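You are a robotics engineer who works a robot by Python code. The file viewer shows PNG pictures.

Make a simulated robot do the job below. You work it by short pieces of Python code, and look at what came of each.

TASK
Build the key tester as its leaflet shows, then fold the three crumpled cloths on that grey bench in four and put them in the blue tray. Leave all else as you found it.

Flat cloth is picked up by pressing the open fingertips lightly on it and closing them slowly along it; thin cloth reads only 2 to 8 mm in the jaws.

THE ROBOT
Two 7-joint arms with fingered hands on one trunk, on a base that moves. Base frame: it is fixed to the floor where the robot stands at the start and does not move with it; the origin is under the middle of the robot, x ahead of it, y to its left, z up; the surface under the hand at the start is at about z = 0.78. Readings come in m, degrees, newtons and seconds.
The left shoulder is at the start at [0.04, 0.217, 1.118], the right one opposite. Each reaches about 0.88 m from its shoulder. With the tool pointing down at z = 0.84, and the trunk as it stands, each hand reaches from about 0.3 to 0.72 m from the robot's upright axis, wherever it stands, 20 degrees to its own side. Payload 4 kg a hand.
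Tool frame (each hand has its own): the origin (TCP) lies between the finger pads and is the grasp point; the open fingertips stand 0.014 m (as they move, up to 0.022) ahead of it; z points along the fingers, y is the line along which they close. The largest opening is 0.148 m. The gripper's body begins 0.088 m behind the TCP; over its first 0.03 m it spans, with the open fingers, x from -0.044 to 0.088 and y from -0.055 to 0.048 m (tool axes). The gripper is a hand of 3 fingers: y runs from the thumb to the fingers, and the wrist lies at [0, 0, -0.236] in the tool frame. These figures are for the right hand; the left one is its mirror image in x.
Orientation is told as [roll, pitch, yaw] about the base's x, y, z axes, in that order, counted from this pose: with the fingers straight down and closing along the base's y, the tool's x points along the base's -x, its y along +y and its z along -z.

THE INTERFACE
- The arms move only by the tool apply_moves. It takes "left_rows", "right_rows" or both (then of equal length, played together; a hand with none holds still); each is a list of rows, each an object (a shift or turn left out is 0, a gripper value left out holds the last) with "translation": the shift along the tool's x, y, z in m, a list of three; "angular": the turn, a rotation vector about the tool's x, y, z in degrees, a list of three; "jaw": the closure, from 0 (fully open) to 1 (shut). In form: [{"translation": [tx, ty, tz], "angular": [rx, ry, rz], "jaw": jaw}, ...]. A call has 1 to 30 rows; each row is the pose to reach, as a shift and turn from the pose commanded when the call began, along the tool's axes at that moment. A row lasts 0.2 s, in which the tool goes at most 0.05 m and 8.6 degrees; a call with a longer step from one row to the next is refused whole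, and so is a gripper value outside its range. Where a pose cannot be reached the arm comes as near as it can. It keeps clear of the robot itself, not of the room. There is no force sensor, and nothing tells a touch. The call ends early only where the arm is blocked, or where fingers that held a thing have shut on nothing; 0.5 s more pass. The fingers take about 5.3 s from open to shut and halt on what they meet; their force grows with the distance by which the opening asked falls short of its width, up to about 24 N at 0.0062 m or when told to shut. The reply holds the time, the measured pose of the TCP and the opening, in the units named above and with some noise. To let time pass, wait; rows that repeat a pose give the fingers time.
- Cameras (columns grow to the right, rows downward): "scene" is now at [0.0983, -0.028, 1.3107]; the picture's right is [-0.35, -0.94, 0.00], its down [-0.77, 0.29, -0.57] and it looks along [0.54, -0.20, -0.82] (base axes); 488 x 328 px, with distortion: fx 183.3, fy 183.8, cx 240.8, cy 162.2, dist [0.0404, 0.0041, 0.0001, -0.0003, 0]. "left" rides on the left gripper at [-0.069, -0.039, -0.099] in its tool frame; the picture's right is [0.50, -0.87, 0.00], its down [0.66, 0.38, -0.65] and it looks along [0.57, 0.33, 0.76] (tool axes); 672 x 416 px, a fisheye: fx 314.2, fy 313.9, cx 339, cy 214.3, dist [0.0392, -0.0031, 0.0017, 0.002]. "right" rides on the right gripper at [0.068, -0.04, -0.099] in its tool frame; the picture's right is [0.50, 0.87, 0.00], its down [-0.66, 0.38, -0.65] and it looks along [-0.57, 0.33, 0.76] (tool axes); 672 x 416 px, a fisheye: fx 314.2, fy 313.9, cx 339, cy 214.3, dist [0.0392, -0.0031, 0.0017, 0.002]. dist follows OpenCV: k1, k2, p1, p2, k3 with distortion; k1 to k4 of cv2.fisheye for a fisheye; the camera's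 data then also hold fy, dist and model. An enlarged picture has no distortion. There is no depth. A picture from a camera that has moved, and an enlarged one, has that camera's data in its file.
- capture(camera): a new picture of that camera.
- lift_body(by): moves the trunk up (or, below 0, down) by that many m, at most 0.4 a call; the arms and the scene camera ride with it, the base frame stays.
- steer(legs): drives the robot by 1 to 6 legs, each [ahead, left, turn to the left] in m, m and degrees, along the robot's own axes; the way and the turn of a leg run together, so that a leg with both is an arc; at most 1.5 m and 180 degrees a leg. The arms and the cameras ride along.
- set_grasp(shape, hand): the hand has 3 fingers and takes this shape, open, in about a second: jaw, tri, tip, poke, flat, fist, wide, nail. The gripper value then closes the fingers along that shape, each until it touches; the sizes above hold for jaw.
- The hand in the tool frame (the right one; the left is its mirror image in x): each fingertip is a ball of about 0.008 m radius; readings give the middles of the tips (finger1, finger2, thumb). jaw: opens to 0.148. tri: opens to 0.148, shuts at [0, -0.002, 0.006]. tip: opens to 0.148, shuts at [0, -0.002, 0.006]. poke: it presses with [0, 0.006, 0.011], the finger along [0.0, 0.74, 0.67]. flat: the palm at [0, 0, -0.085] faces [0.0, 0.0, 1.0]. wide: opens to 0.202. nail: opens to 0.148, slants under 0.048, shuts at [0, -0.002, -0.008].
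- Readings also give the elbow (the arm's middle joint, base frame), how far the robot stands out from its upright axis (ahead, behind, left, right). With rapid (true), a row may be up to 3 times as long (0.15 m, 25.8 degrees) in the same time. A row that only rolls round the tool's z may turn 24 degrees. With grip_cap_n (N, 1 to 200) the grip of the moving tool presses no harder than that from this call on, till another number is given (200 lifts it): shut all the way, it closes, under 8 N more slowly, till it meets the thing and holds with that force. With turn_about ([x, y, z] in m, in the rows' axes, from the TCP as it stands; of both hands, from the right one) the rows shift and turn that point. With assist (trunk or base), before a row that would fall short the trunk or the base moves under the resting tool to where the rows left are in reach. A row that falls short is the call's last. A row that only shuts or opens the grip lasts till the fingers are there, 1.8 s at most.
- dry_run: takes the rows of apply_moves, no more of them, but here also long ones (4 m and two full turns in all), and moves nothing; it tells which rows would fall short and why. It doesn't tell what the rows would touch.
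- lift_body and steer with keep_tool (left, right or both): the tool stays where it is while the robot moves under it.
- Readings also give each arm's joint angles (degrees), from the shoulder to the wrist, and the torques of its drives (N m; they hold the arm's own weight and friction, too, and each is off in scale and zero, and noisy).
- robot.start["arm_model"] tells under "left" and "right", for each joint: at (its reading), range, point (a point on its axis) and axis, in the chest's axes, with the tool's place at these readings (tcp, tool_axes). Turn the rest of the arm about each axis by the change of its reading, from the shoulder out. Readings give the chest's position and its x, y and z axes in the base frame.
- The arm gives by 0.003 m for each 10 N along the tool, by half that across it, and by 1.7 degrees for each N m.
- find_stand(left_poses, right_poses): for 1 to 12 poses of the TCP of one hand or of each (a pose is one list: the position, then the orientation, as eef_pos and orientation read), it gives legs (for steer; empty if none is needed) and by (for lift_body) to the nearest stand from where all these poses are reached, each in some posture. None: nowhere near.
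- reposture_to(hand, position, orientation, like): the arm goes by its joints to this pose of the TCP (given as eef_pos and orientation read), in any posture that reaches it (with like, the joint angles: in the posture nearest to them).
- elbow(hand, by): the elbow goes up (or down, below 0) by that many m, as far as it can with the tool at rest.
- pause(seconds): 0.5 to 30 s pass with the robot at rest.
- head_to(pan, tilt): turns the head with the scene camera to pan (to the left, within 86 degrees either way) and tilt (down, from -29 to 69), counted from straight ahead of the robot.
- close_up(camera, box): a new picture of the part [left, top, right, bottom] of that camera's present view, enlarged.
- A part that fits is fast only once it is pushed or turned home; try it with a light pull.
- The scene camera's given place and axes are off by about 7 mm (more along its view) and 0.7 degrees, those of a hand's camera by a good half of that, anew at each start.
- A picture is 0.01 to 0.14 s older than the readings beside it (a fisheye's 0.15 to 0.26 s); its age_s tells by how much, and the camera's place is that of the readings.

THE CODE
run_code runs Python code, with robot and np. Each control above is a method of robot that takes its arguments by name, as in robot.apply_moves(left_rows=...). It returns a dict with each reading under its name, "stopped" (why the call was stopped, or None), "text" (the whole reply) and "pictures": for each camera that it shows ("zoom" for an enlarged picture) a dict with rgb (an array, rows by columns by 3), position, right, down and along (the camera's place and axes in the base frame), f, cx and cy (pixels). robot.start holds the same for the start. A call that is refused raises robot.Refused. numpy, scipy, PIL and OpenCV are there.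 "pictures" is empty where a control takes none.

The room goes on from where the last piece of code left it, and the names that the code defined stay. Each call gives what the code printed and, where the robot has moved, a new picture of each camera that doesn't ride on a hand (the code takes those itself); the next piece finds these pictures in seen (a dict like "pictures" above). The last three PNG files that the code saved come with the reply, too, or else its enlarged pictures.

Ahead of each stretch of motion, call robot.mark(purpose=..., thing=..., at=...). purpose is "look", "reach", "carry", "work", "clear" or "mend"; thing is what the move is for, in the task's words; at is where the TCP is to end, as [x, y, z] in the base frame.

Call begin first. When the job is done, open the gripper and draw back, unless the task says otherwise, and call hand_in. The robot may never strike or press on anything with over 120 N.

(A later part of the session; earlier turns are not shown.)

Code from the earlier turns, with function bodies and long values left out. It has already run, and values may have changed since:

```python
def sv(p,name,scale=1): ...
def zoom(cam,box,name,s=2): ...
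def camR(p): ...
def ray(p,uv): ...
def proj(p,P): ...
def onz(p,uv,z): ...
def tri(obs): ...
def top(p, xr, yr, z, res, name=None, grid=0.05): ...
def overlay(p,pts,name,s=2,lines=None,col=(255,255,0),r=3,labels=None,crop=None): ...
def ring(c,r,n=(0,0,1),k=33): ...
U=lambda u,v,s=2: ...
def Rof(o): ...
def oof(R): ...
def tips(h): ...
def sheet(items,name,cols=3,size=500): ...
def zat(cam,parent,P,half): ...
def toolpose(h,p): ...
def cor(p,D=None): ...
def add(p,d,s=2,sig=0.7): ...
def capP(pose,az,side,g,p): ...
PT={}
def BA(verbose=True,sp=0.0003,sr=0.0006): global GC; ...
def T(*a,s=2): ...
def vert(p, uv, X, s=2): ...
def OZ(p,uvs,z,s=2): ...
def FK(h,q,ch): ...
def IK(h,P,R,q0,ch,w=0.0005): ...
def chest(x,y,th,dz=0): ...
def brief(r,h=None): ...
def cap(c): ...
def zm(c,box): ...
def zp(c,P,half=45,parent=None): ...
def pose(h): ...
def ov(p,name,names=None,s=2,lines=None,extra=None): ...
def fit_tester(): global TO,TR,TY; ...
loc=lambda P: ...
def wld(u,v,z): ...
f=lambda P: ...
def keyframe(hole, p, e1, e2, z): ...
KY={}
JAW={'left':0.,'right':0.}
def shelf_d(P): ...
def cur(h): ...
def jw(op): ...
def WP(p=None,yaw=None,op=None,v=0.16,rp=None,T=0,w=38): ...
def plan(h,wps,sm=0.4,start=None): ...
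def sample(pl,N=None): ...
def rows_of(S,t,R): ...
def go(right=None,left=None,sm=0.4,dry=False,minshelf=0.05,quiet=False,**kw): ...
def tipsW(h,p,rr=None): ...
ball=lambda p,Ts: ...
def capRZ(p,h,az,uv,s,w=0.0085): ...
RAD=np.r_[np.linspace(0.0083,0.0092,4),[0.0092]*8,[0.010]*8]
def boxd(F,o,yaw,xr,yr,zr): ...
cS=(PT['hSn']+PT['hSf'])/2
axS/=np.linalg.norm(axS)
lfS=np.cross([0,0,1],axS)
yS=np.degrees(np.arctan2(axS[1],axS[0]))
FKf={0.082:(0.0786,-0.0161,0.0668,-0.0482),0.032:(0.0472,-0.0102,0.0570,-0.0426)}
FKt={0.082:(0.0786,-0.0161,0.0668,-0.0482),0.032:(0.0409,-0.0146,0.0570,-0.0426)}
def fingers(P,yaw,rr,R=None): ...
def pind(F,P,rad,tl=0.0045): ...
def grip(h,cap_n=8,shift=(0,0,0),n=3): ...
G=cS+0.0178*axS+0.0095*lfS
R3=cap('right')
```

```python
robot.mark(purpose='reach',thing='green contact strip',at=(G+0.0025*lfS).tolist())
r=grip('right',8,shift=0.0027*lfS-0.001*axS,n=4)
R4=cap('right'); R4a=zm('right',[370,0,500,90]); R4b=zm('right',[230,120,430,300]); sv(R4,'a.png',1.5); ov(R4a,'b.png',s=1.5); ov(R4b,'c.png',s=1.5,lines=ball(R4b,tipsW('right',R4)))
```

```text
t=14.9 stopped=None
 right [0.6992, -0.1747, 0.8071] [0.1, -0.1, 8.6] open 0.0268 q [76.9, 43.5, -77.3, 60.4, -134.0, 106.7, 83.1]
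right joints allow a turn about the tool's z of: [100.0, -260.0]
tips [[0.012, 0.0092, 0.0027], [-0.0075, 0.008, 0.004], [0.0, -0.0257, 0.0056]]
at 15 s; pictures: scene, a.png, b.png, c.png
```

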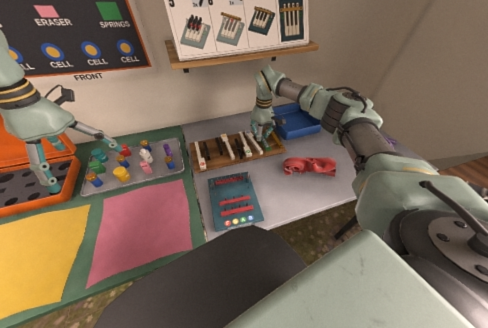

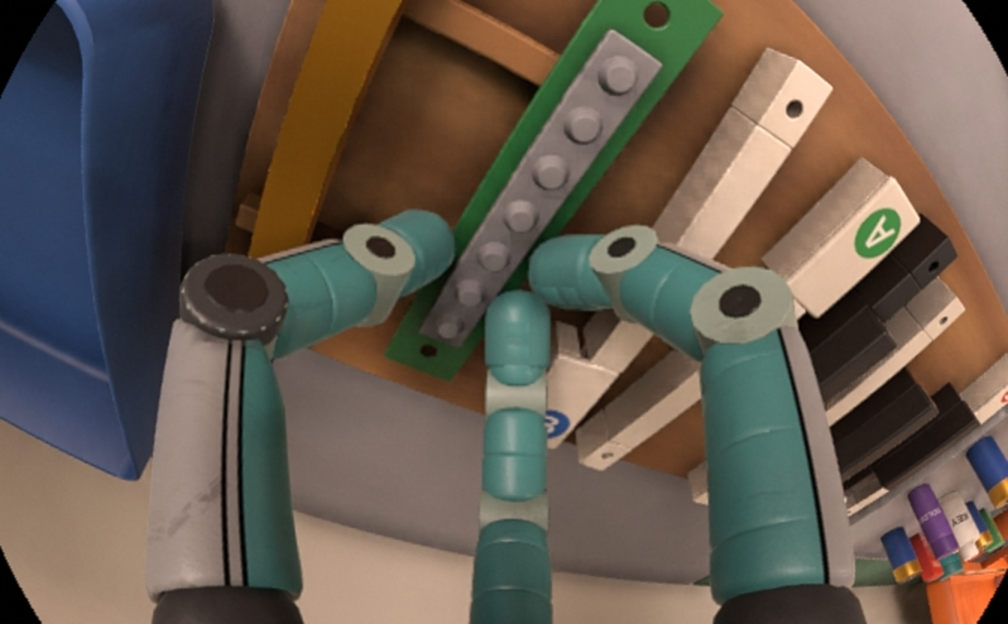

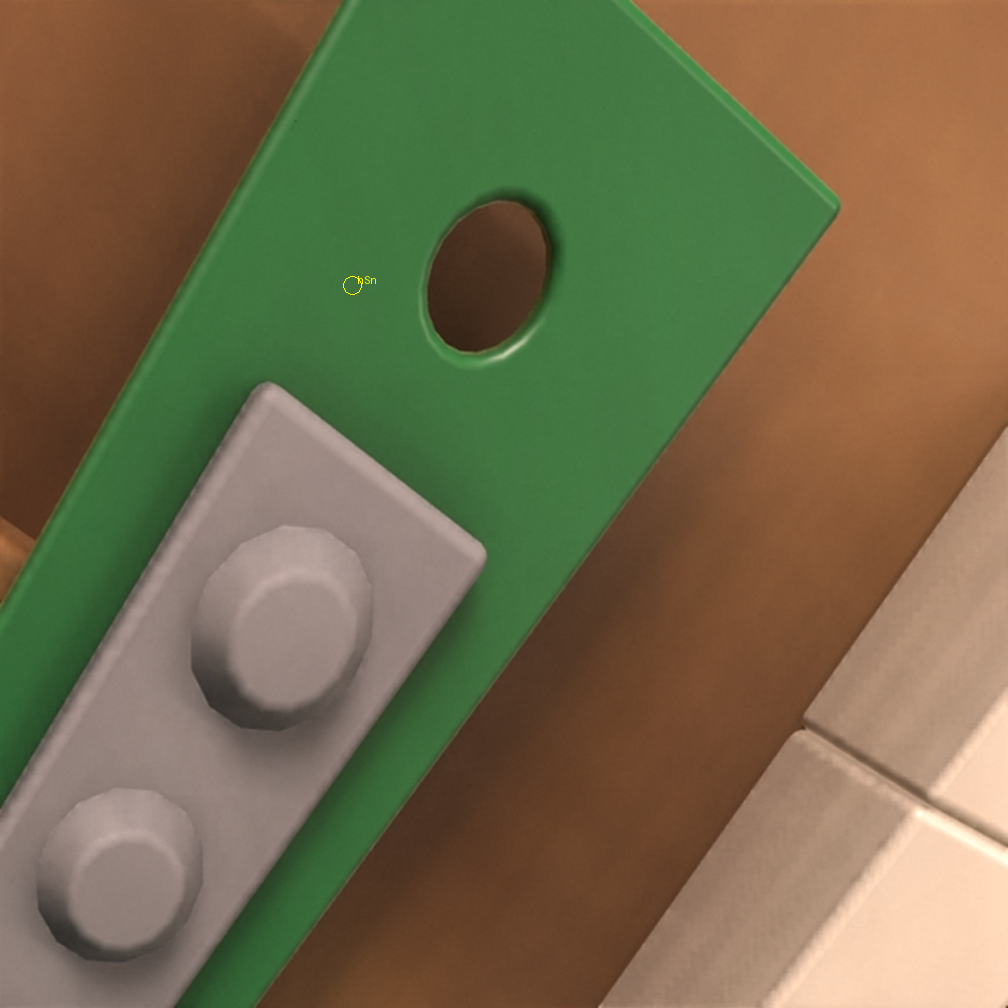

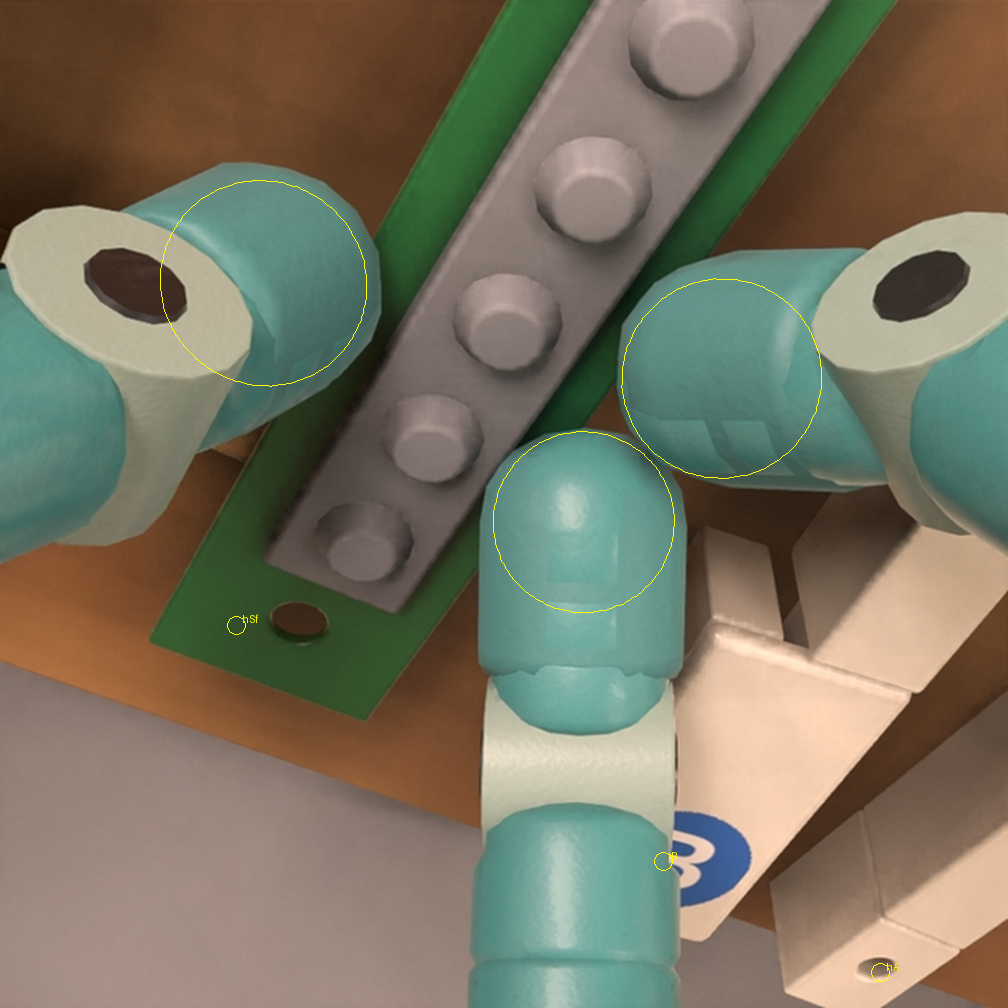

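```python
print(LR['right_joint torques'])
S4=zp('scene',[cS+0.066*axS,cS-0.066*axS],14); ov(S4,'a.png',s=2.5,lines=ball(S4,tipsW('right',R4)))
def ell(p,pts,s):
    return np.mean(pts,0)
hn=OZ(R4a,[(487,279)],0.7979,1.5)[0]; hf=OZ(R4b,[(299,623)],0.7985,1.5)[0]; print(hn,hf,np.linalg.norm(hn-hf))
c2=(hn+hf)/2; a2=(hf-hn)/np.linalg.norm(hf-hn); l2=np.cross([0,0,1],a2)
f2=lambda P:np.round(np.c_[(P-c2)@a2,(P-c2)@l2,P[:,2]]*1e3,1).tolist()
print('tips',f2(tipsW('right',R4)))
print('corners',f2(OZ(R4b,[(151,638),(365,720)],0.7985,1.5)),f2(OZ(R4a,[(838,207),(340,5),(5,600),(262,1003)],0.7979,1.5)))
print('rubber',f2(OZ(R4b,[(266,561),(399,611)],0.8005,1.5)),f2(OZ(R4a,[(266,385),(486,553)],0.8,1.5)))
```

```text
[16.07, 3.51, 5.03, 2.48, 0.02, 0.09, -0.03]
[ 0.6257 -0.1939  0.7979] [ 0.7364 -0.1769  0.7985] 0.11197289160437389
tips [[7.8, 16.6, 804.5], [27.3, 15.4, 803.3], [19.7, -18.3, 801.6]]
corners [[65.2, -11.9, 798.5], [65.7, 11.7, 798.5]] [[-65.7, 11.8, 797.9], [-59.8, -12.0, 797.9], [-34.3, -12.0, 797.9], [-24.8, 12.3, 797.9]]
rubber [[48.1, -6.5, 800.5], [47.8, 7.1, 800.5]] [[-47.8, -6.7, 800.0], [-47.9, 6.9, 800.0]]
at 15 s; pictures: a.png
```

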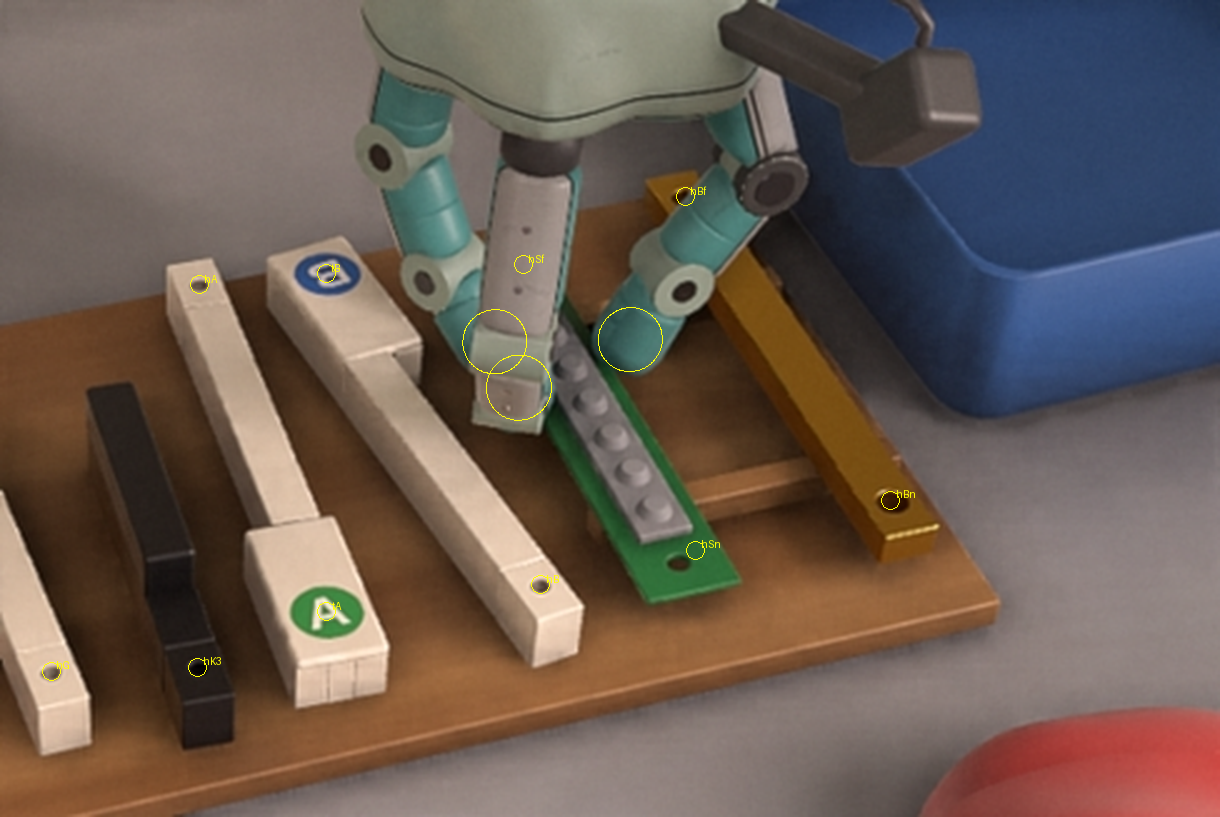

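```python
def setop(h,op,n=3,shift=(0,0,0),**kw):
    t,R=pose(h); row=dict(translation=(R.T@np.array(shift,float)).tolist(),jaw=jw(op))
    r=robot.apply_moves(**{h+'_rows':[row]*n},**kw); JAW[h]=jw(op); brief(r,h); print('tips',r[h+'_fingertips'],'tq',r[h+'_joint torques'],'pose',cur(h)[0]); return r
robot.mark(purpose='mend',thing='green contact strip',at=[0.699,-0.175,0.8038])
r=setop('right',0.044)
R5=cap('right'); R5a=zm('right',[370,0,500,90]); R5b=zm('right',[230,120,430,300]); ov(R5a,'b.png',s=1.5); ov(R5b,'c.png',s=1.5,lines=ball(R5b,tipsW('right',R5)))
```

```text
t=16.3 stopped=None
 right [0.6989, -0.1747, 0.8061] [0.1, -0.1, 8.6] open 0.0452 q [76.8, 43.5, -77.2, 60.6, -134.0, 106.6, 83.2]
right joints allow a turn about the tool's z of: [100.0, -260.0]
tips [[0.0259, 0.0151, 0.0062], [-0.0253, 0.0155, 0.0063], [-0.0002, -0.03, 0.0067]] tq [17.8, 3.11, 5.41, 2.12, -0.05, 0.03, -0.07] pose [ 0.6992 -0.1749  0.8062]
at 16 s; pictures: scene, b.png, c.png
```

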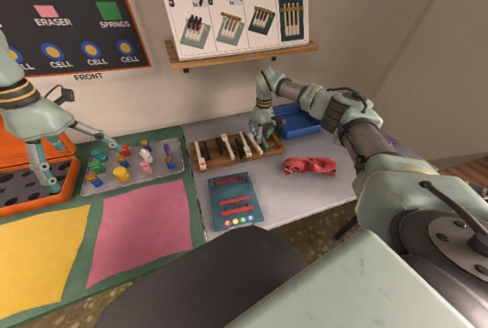

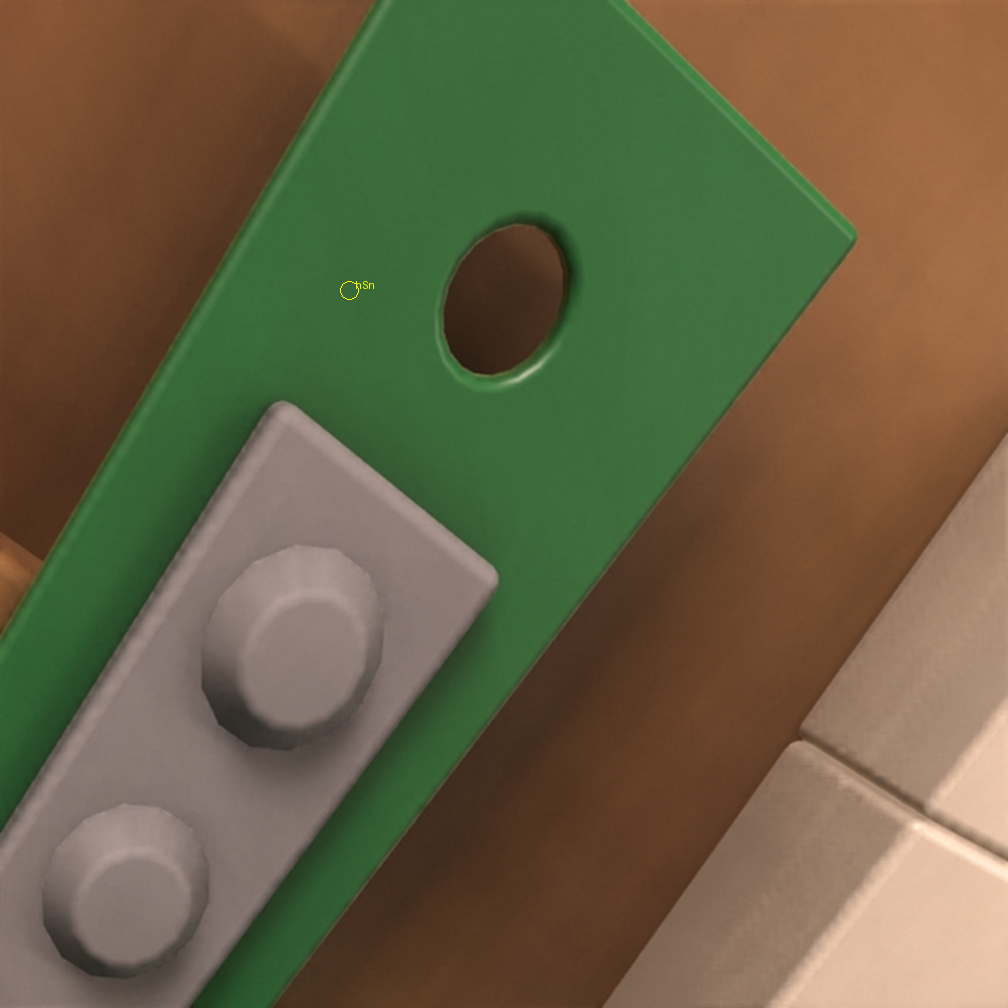

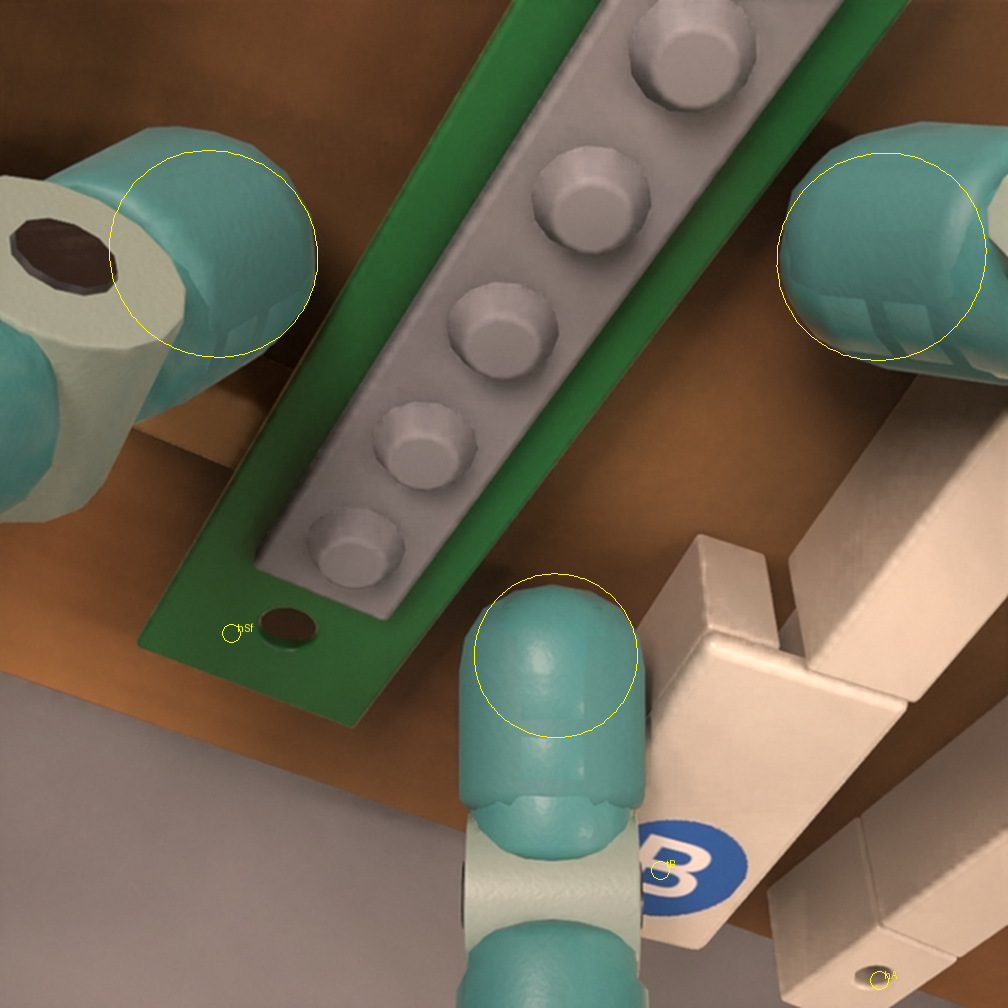

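```python
def nudge(h,d,dyaw=0,n=2,**kw):
    t,R=pose(h); d=np.array(d,float)
    rows=[dict(translation=(R.T@d*k/n).tolist(),angular=(R.T@np.array([0,0,dyaw])*k/n).tolist()) for k in range(1,n+1)]
    r=robot.apply_moves(**{h+'_rows':rows},**kw); brief(r,h); t2,R2_,o=cur(h); print('moved',np.round((t2-t)*1e3,1),'pose',t2,o,'tips',r[h+'_fingertips'],'tq',r[h+'_joint torques']); return r
r=nudge('right',[0,0,-0.003]-0.0005*lfS-0.001*axS)
```

```text
t=17.2 stopped=None
 right [0.6981, -0.1755, 0.8036] [0.1, -0.2, 8.6] open 0.0452 q [76.4, 43.7, -77.1, 60.8, -134.0, 106.3, 83.4]
right joints allow a turn about the tool's z of: [100.0, -260.0]
moved [-0.8 -0.9 -2.7] pose [ 0.6984 -0.1758  0.8035] [ 0.1151 -0.2221  8.6117] tips [[0.0259, 0.0151, 0.0062], [-0.0253, 0.0155, 0.0063], [-0.0002, -0.03, 0.0067]] tq [16.84, 3.82, 5.54, 2.55, -0.08, -0.01, 0.02]
at 17 s; pictures: scene
```

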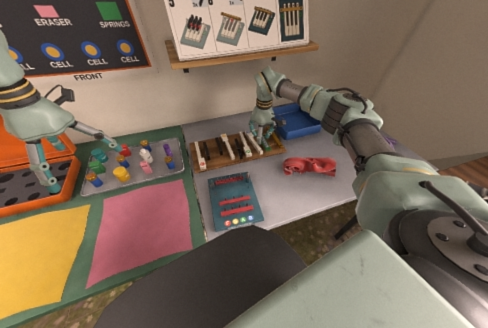

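```python
r=setop('right',0.0345,n=3,shift=[0,0,-0.0008],grip_cap_n=8)
R6=cap('right'); R6a=zm('right',[370,0,500,90]); R6b=zm('right',[230,120,430,300]); ov(R6a,'b.png',s=1.5); ov(R6b,'c.png',s=1.5,lines=ball(R6b,tipsW('right',R6)))
```

```text
t=18.9 stopped=None
 right [0.6981, -0.1752, 0.8031] [0.1, -0.2, 8.6] open 0.0339 q [76.4, 43.6, -77.1, 60.8, -134.0, 106.2, 83.5]
right joints allow a turn about the tool's z of: [100.0, -260.0]
tips [[0.0177, 0.0132, 0.0054], [-0.0183, 0.0125, 0.0046], [-0.0002, -0.0248, 0.006]] tq [16.09, 3.55, 4.82, 2.29, 0.01, 0.21, -0.01] pose [ 0.6983 -0.1754  0.803 ]
at 19 s; pictures: scene, b.png, c.png
```

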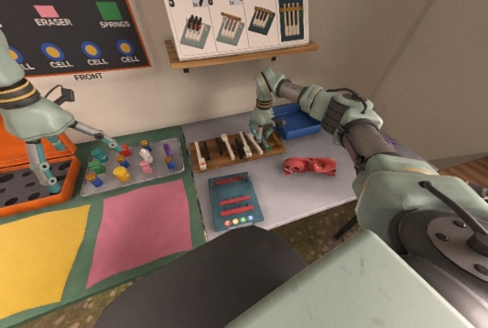

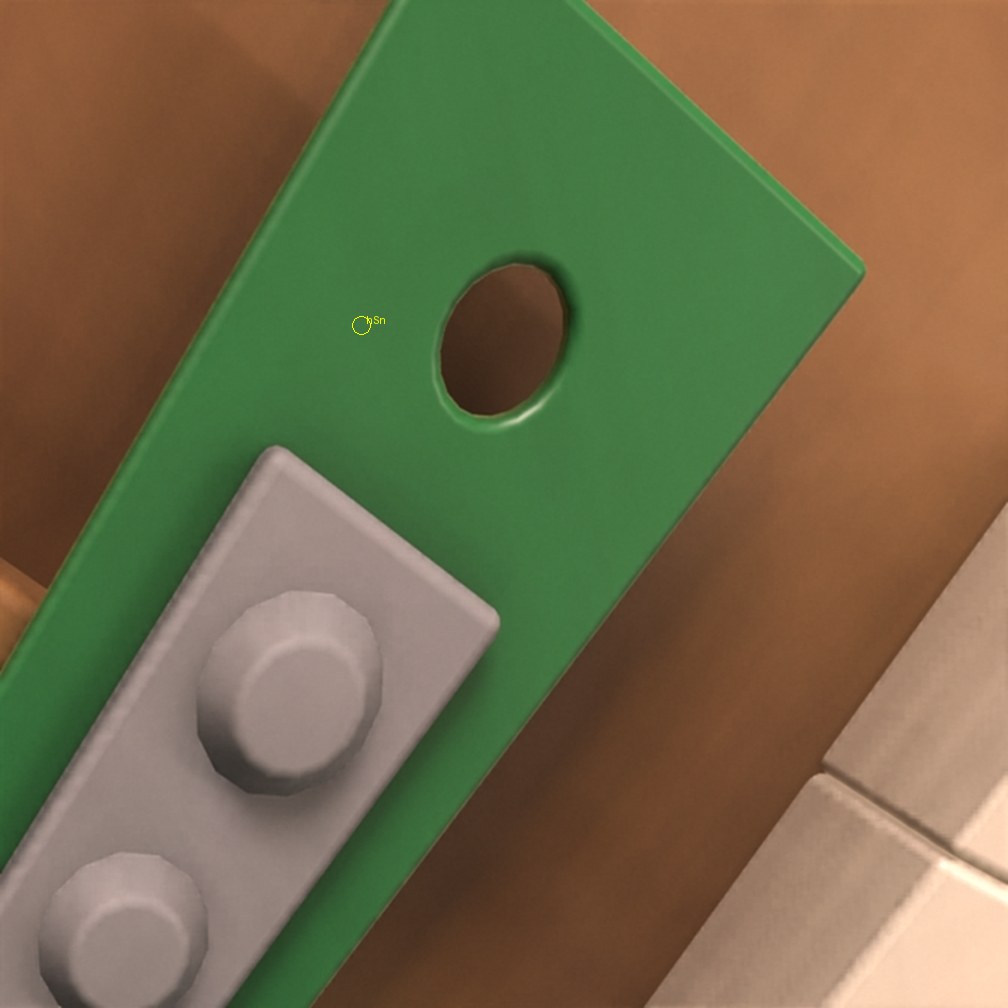

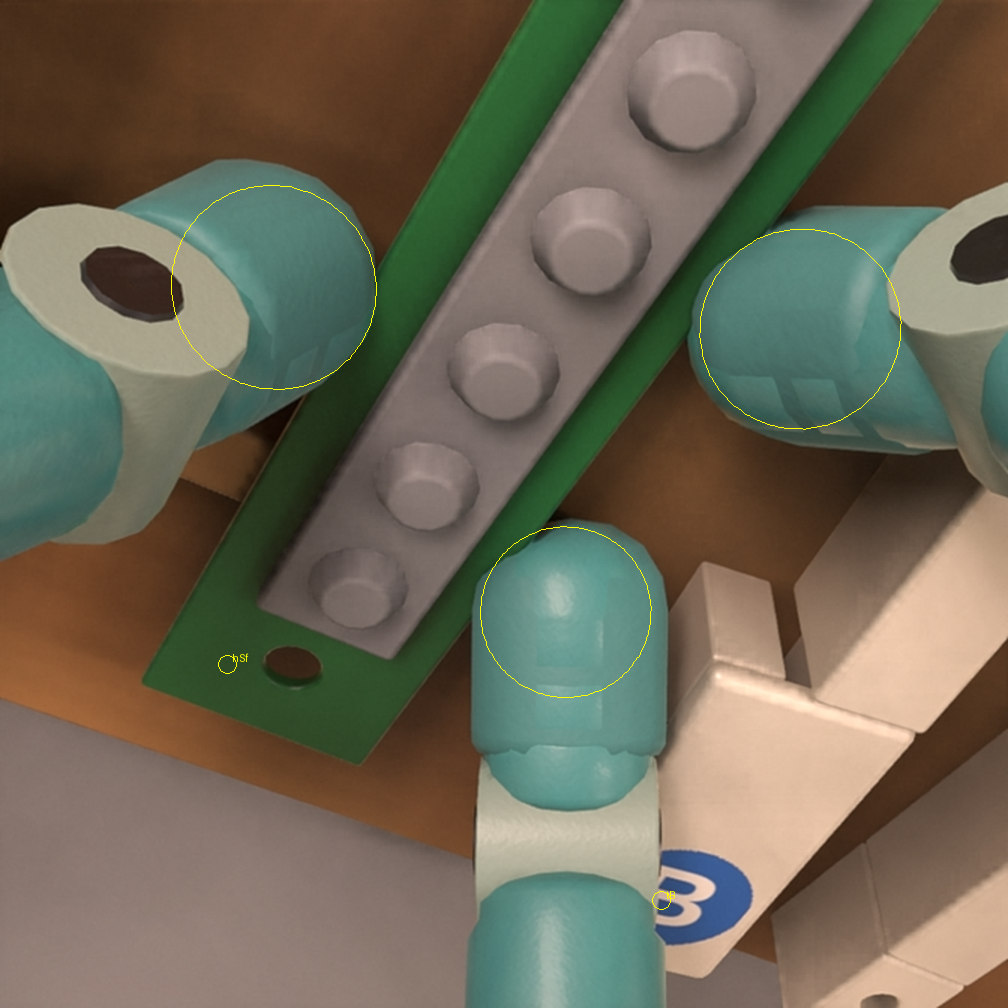

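```python
hn=OZ(R6a,[(503,342)],0.7979,1.5)[0]; hf=OZ(R6b,[(293,667)],0.7985,1.5)[0]; print(hn,hf,np.linalg.norm(hn-hf))
t,R=toolpose('right',R6); print('in tool',(hn-t)@R,(hf-t)@R)
robot.mark(purpose='carry',thing='green contact strip',at=wld(-0.05,0.018,0.8145).tolist())
go(right=[WP(t+[0,0,0.014],v=0.04),WP(t-0.03*axS+[0,0,0.026],v=0.08)],sm=0.3,minshelf=0.046)
R7=cap('right'); R7a=zm('right',[370,0,500,90]); R7b=zm('right',[230,120,430,300]); ov(R7a,'b.png',s=1.5); ov(R7b,'c.png',s=1.5,lines=ball(R7b,tipsW('right',R7)))
```

```text
[ 0.6262 -0.1931  0.7979] [ 0.7369 -0.1763  0.7985] 0.11195467552665353
in tool [ 0.074  -0.0067  0.0048] [-0.038  -0.0066  0.0046]
right rows 6 shelf 0.052
t=20.5 stopped=None
 right [0.6684, -0.1797, 0.828] [0.1, -0.2, 8.6] open 0.0344 q [77.6, 49.3, -77.2, 73.3, -134.4, 110.0, 88.5]
right joints allow a turn about the tool's z of: [100.0, -270.0]
right err mm [-0.1  0.1 -0.9] deg [ 0.04 -0.02 -0.03] tips [[0.0222, 0.0134, 0.0058], [-0.022, 0.0129, 0.0061], [-0.0002, -0.0248, 0.006]]
at 21 s; pictures: scene, b.png, c.png
```

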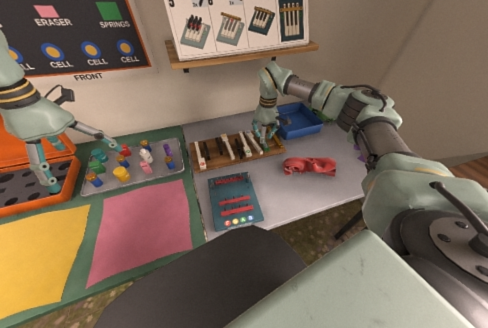

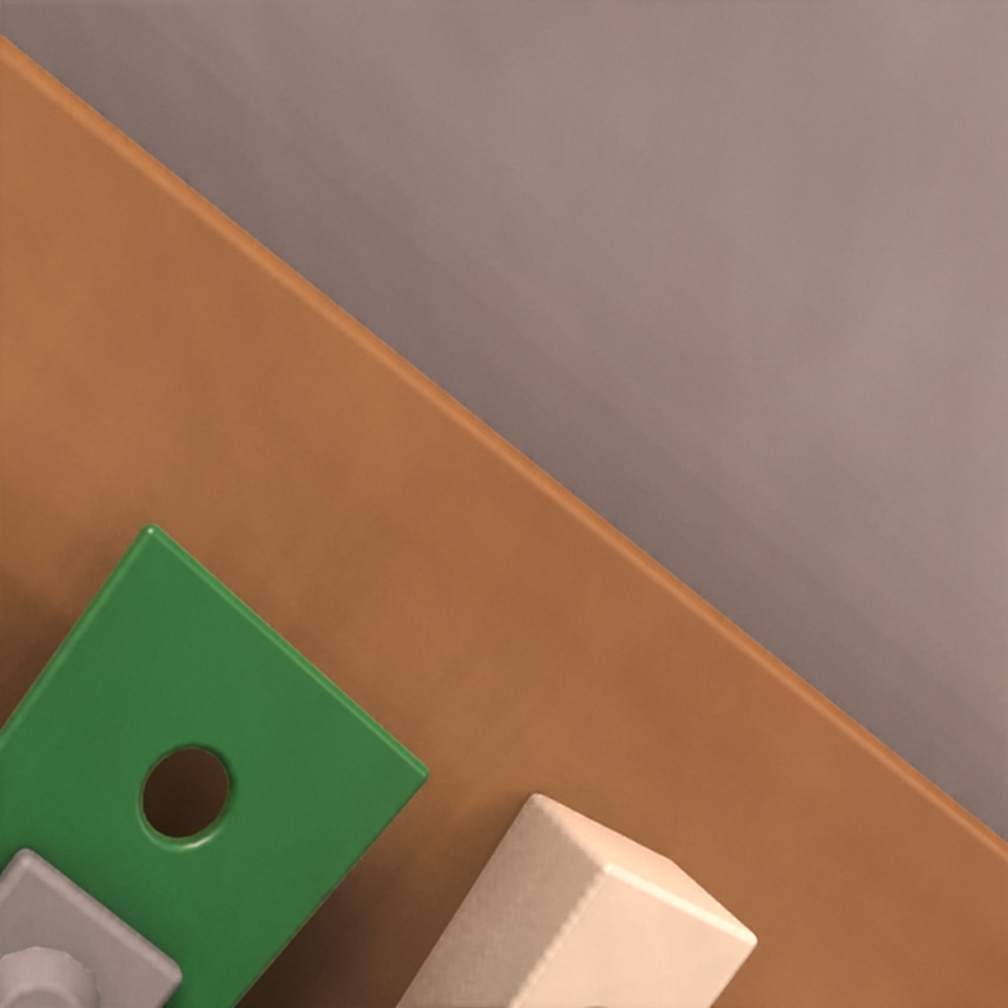

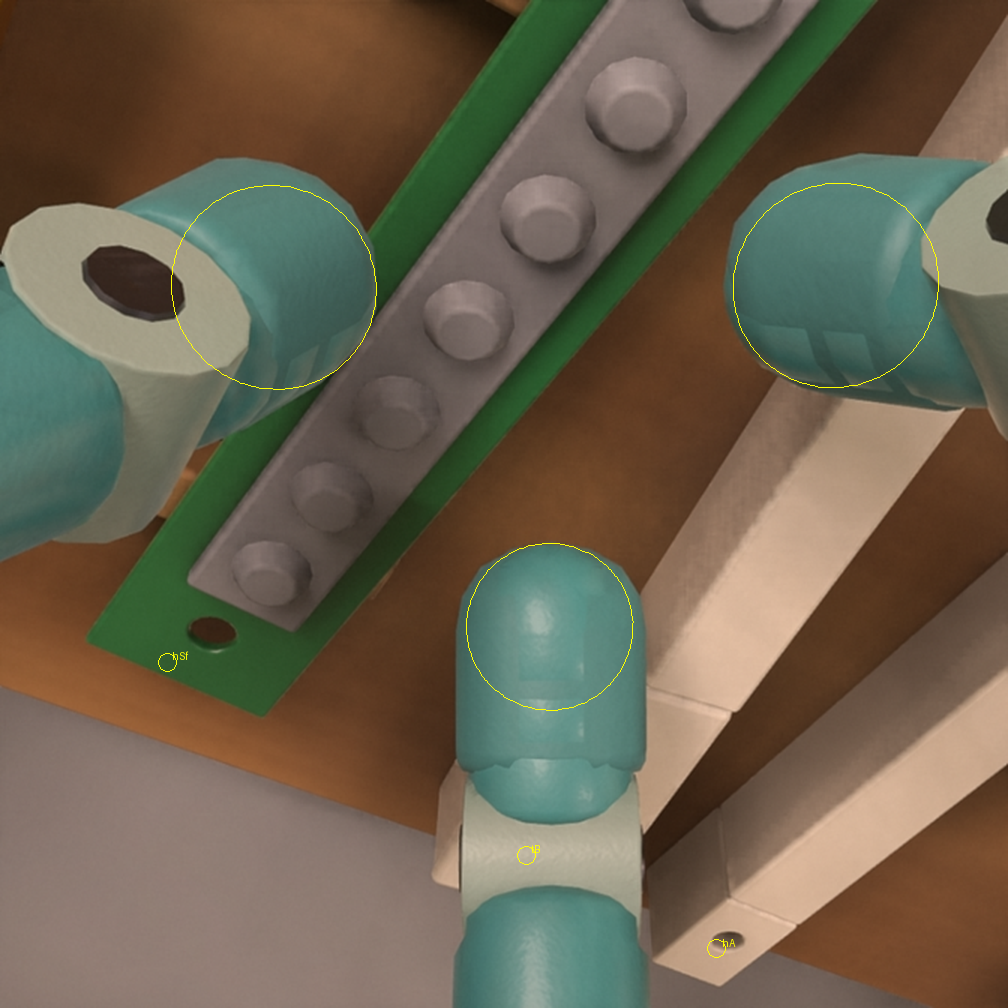

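```python
hn=OZ(R7a,[(186,796)],0.7979,1.5)[0]; hf=OZ(R7b,[(212,634)],0.7985,1.5)[0]; print(hn,hf,np.linalg.norm(hn-hf),np.degrees(np.arctan2(*(hf-hn)[1::-1])))
S7=zp('scene',[cS+0.066*axS,cS-0.066*axS],14); ov(S7,'a.png',s=2.5,extra=[hn,hf]); sv(R7,'b.png',2)
```

```text
[ 0.6208 -0.1868  0.7979] [ 0.7329 -0.1797  0.7985] 0.1123213904191586 3.6146445584145805
at 21 s; pictures: a.png, b.png
```

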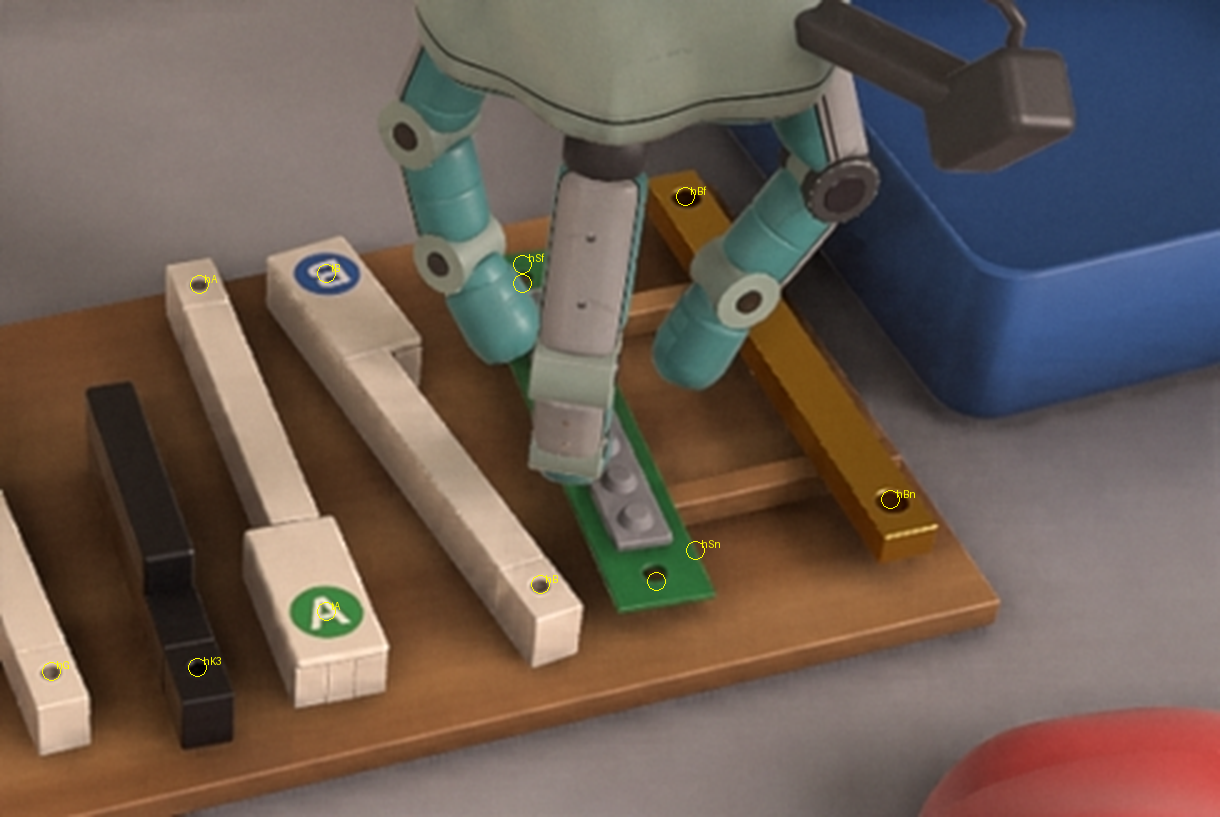

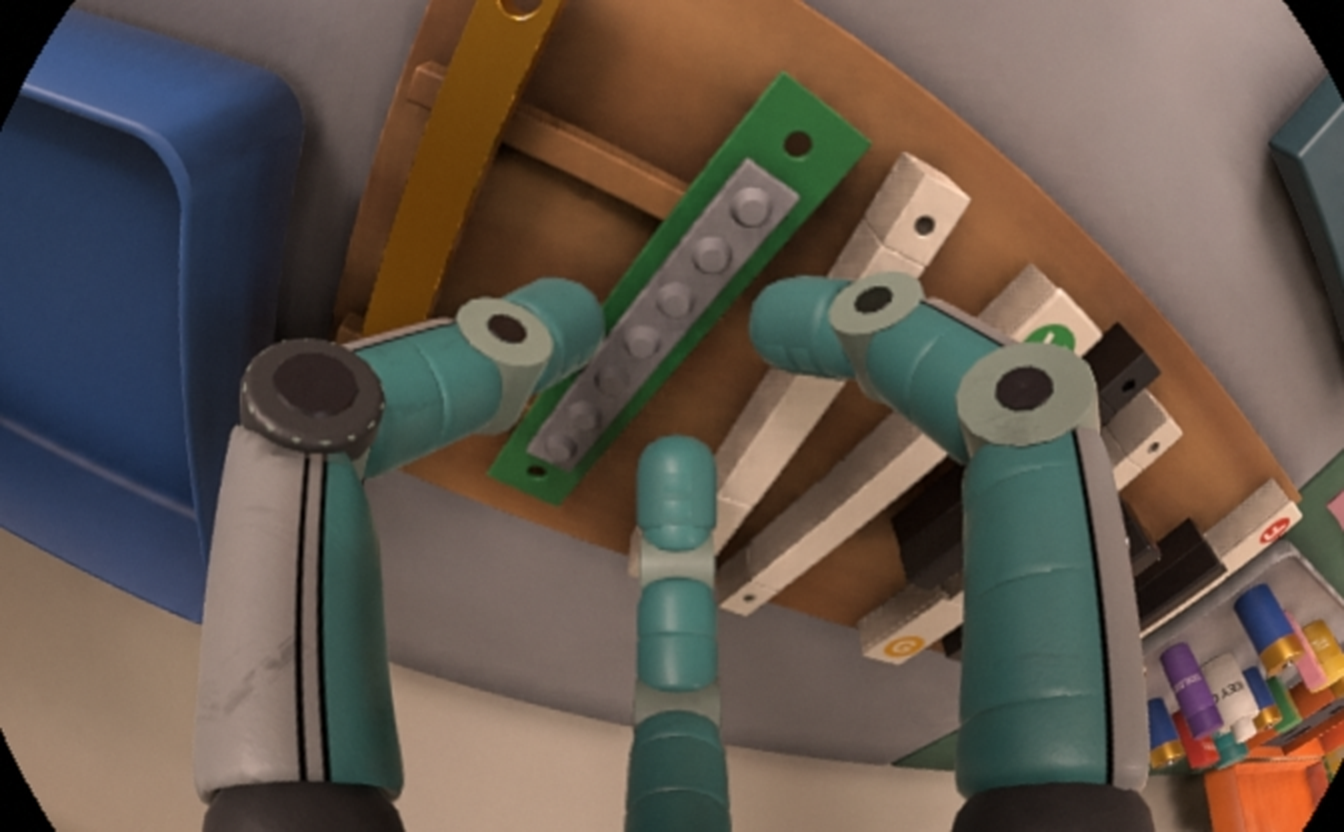

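```python
R8=cap('right'); R8a=zm('right',[370,30,500,130]); R8b=zm('right',[230,120,430,320]); print(ov(R8a,'a.png',s=1.5),ov(R8b,'b.png',s=1.5))
for p in(R7,R7a,R7b,R8,R8a,R8b): print(p['position'],p['along'],p['age_s'])
```

```text
{'hB': (578, 818)} {'hA': (715, 891), 'hSf': (171, 608), 'tB': (527, 799)}
[ 0.6067 -0.2292  0.927 ] [ 0.5144  0.41   -0.7532] 0.233
[ 0.6067 -0.2292  0.927 ] [ 0.5144  0.41   -0.7532] 0.233
[ 0.6067 -0.2292  0.927 ] [ 0.5144  0.41   -0.7532] 0.233
[ 0.6067 -0.2292  0.927 ] [ 0.5144  0.41   -0.7532] 0.233
[ 0.6067 -0.2292  0.927 ] [ 0.5144  0.41   -0.7532] 0.233
[ 0.6067 -0.2292  0.927 ] [ 0.5144  0.41   -0.7532] 0.233
at 21 s; pictures: a.png, b.png
```

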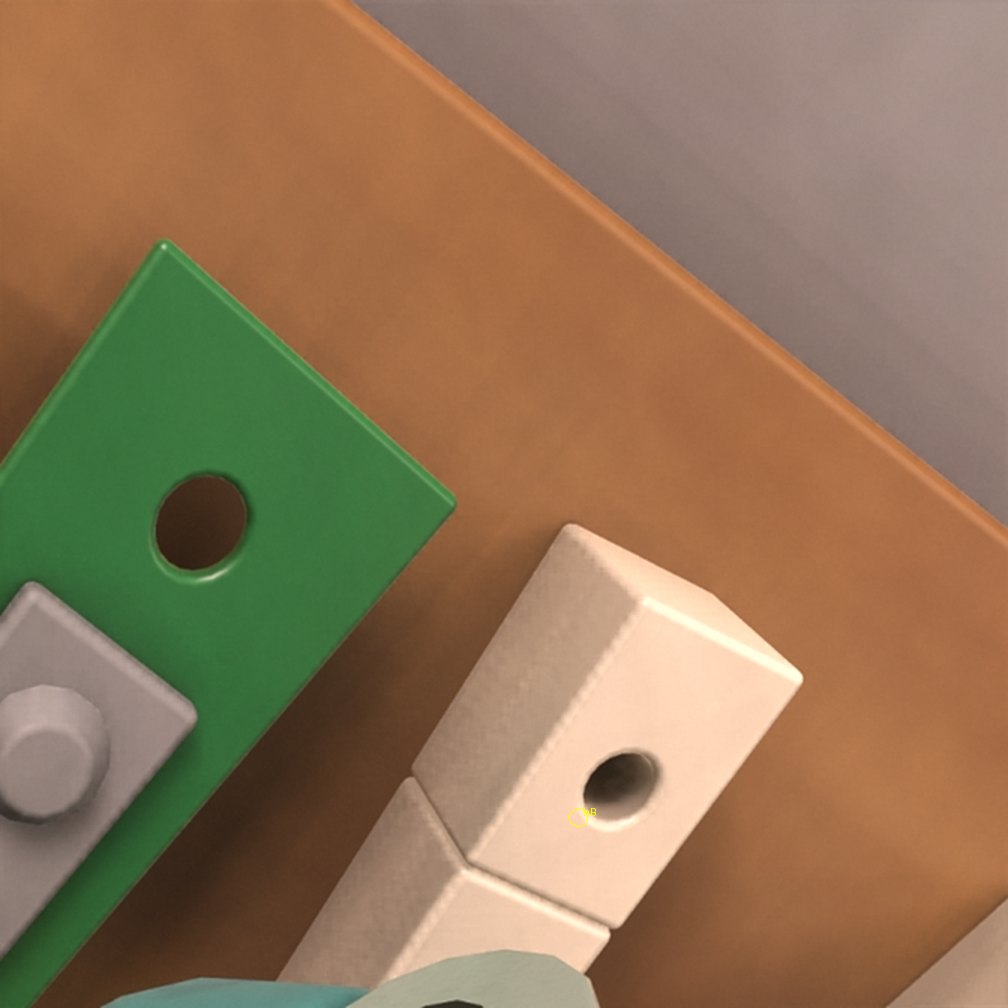

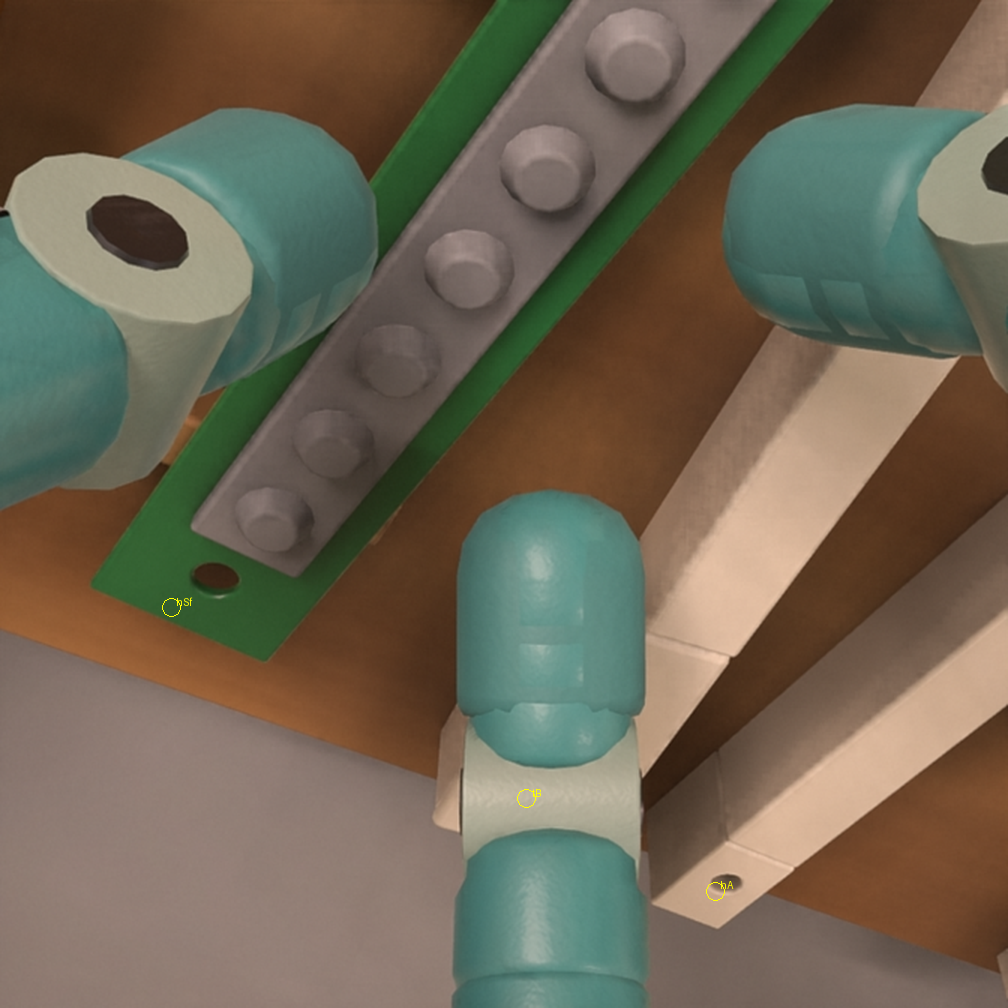

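```python
robot.mark(purpose='mend',thing='green contact strip',at=[0.668,-0.178,0.838])
go(right=[WP([0.668,-0.178,0.838],4.0,v=0.05)],sm=0.2)
r=robot.set_grasp(shape='nail',hand='right'); JAW['right']=0; brief(r,'right'); print(r['right_fingertips'])
r=setop('right',0.044,n=3)
R9=cap('right'); sv(R9,'a.png',2)
S9=zp('scene',tipsW('right',R9),20); ov(S9,'b.png',s=2.5,lines=ball(S9,tipsW('right',R9)))
```

```text
right rows 3 shelf 0.054
t=21.6 stopped=None
 right [0.6673, -0.1776, 0.8384] [0.2, 0.0, 3.8] open 0.0344 q [78.5, 49.2, -76.8, 73.6, -135.0, 112.0, 92.6]
right joints allow a turn about the tool's z of: [90.0, -270.0]
right err mm [-0.4  0.1  0.5] deg [ 0.16 -0.03 -0.16] tips [[0.0222, 0.0134, 0.0058], [-0.022, 0.0129, 0.0061], [-0.0002, -0.0248, 0.006]]
t=22.5 stopped=None
 right [0.6677, -0.1779, 0.8383] [0.2, 0.0, 3.9] open 0.1390 q [78.5, 49.2, -76.9, 73.5, -134.9, 111.9, 92.5]
[[0.0683, 0.0399, 0.0071], [-0.0691, 0.04, 0.0066], [0.0002, -0.0791, 0.0075]]
t=25.6 stopped=None
 right [0.6677, -0.178, 0.8383] [0.2, 0.0, 3.9] open 0.0425 q [78.5, 49.2, -76.9, 73.5, -134.9, 111.9, 92.5]
right joints allow a turn about the tool's z of: [90.0, -270.0]
tips [[0.0253, 0.0157, -0.0082], [-0.0258, 0.0153, -0.0082], [-0.0001, -0.0301, -0.0079]] tq [16.4, 2.75, 6.15, 2.15, -0.07, 0.06, -0.06] pose [ 0.668  -0.1783  0.8384]
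at 26 s; pictures: scene, a.png, b.png
```

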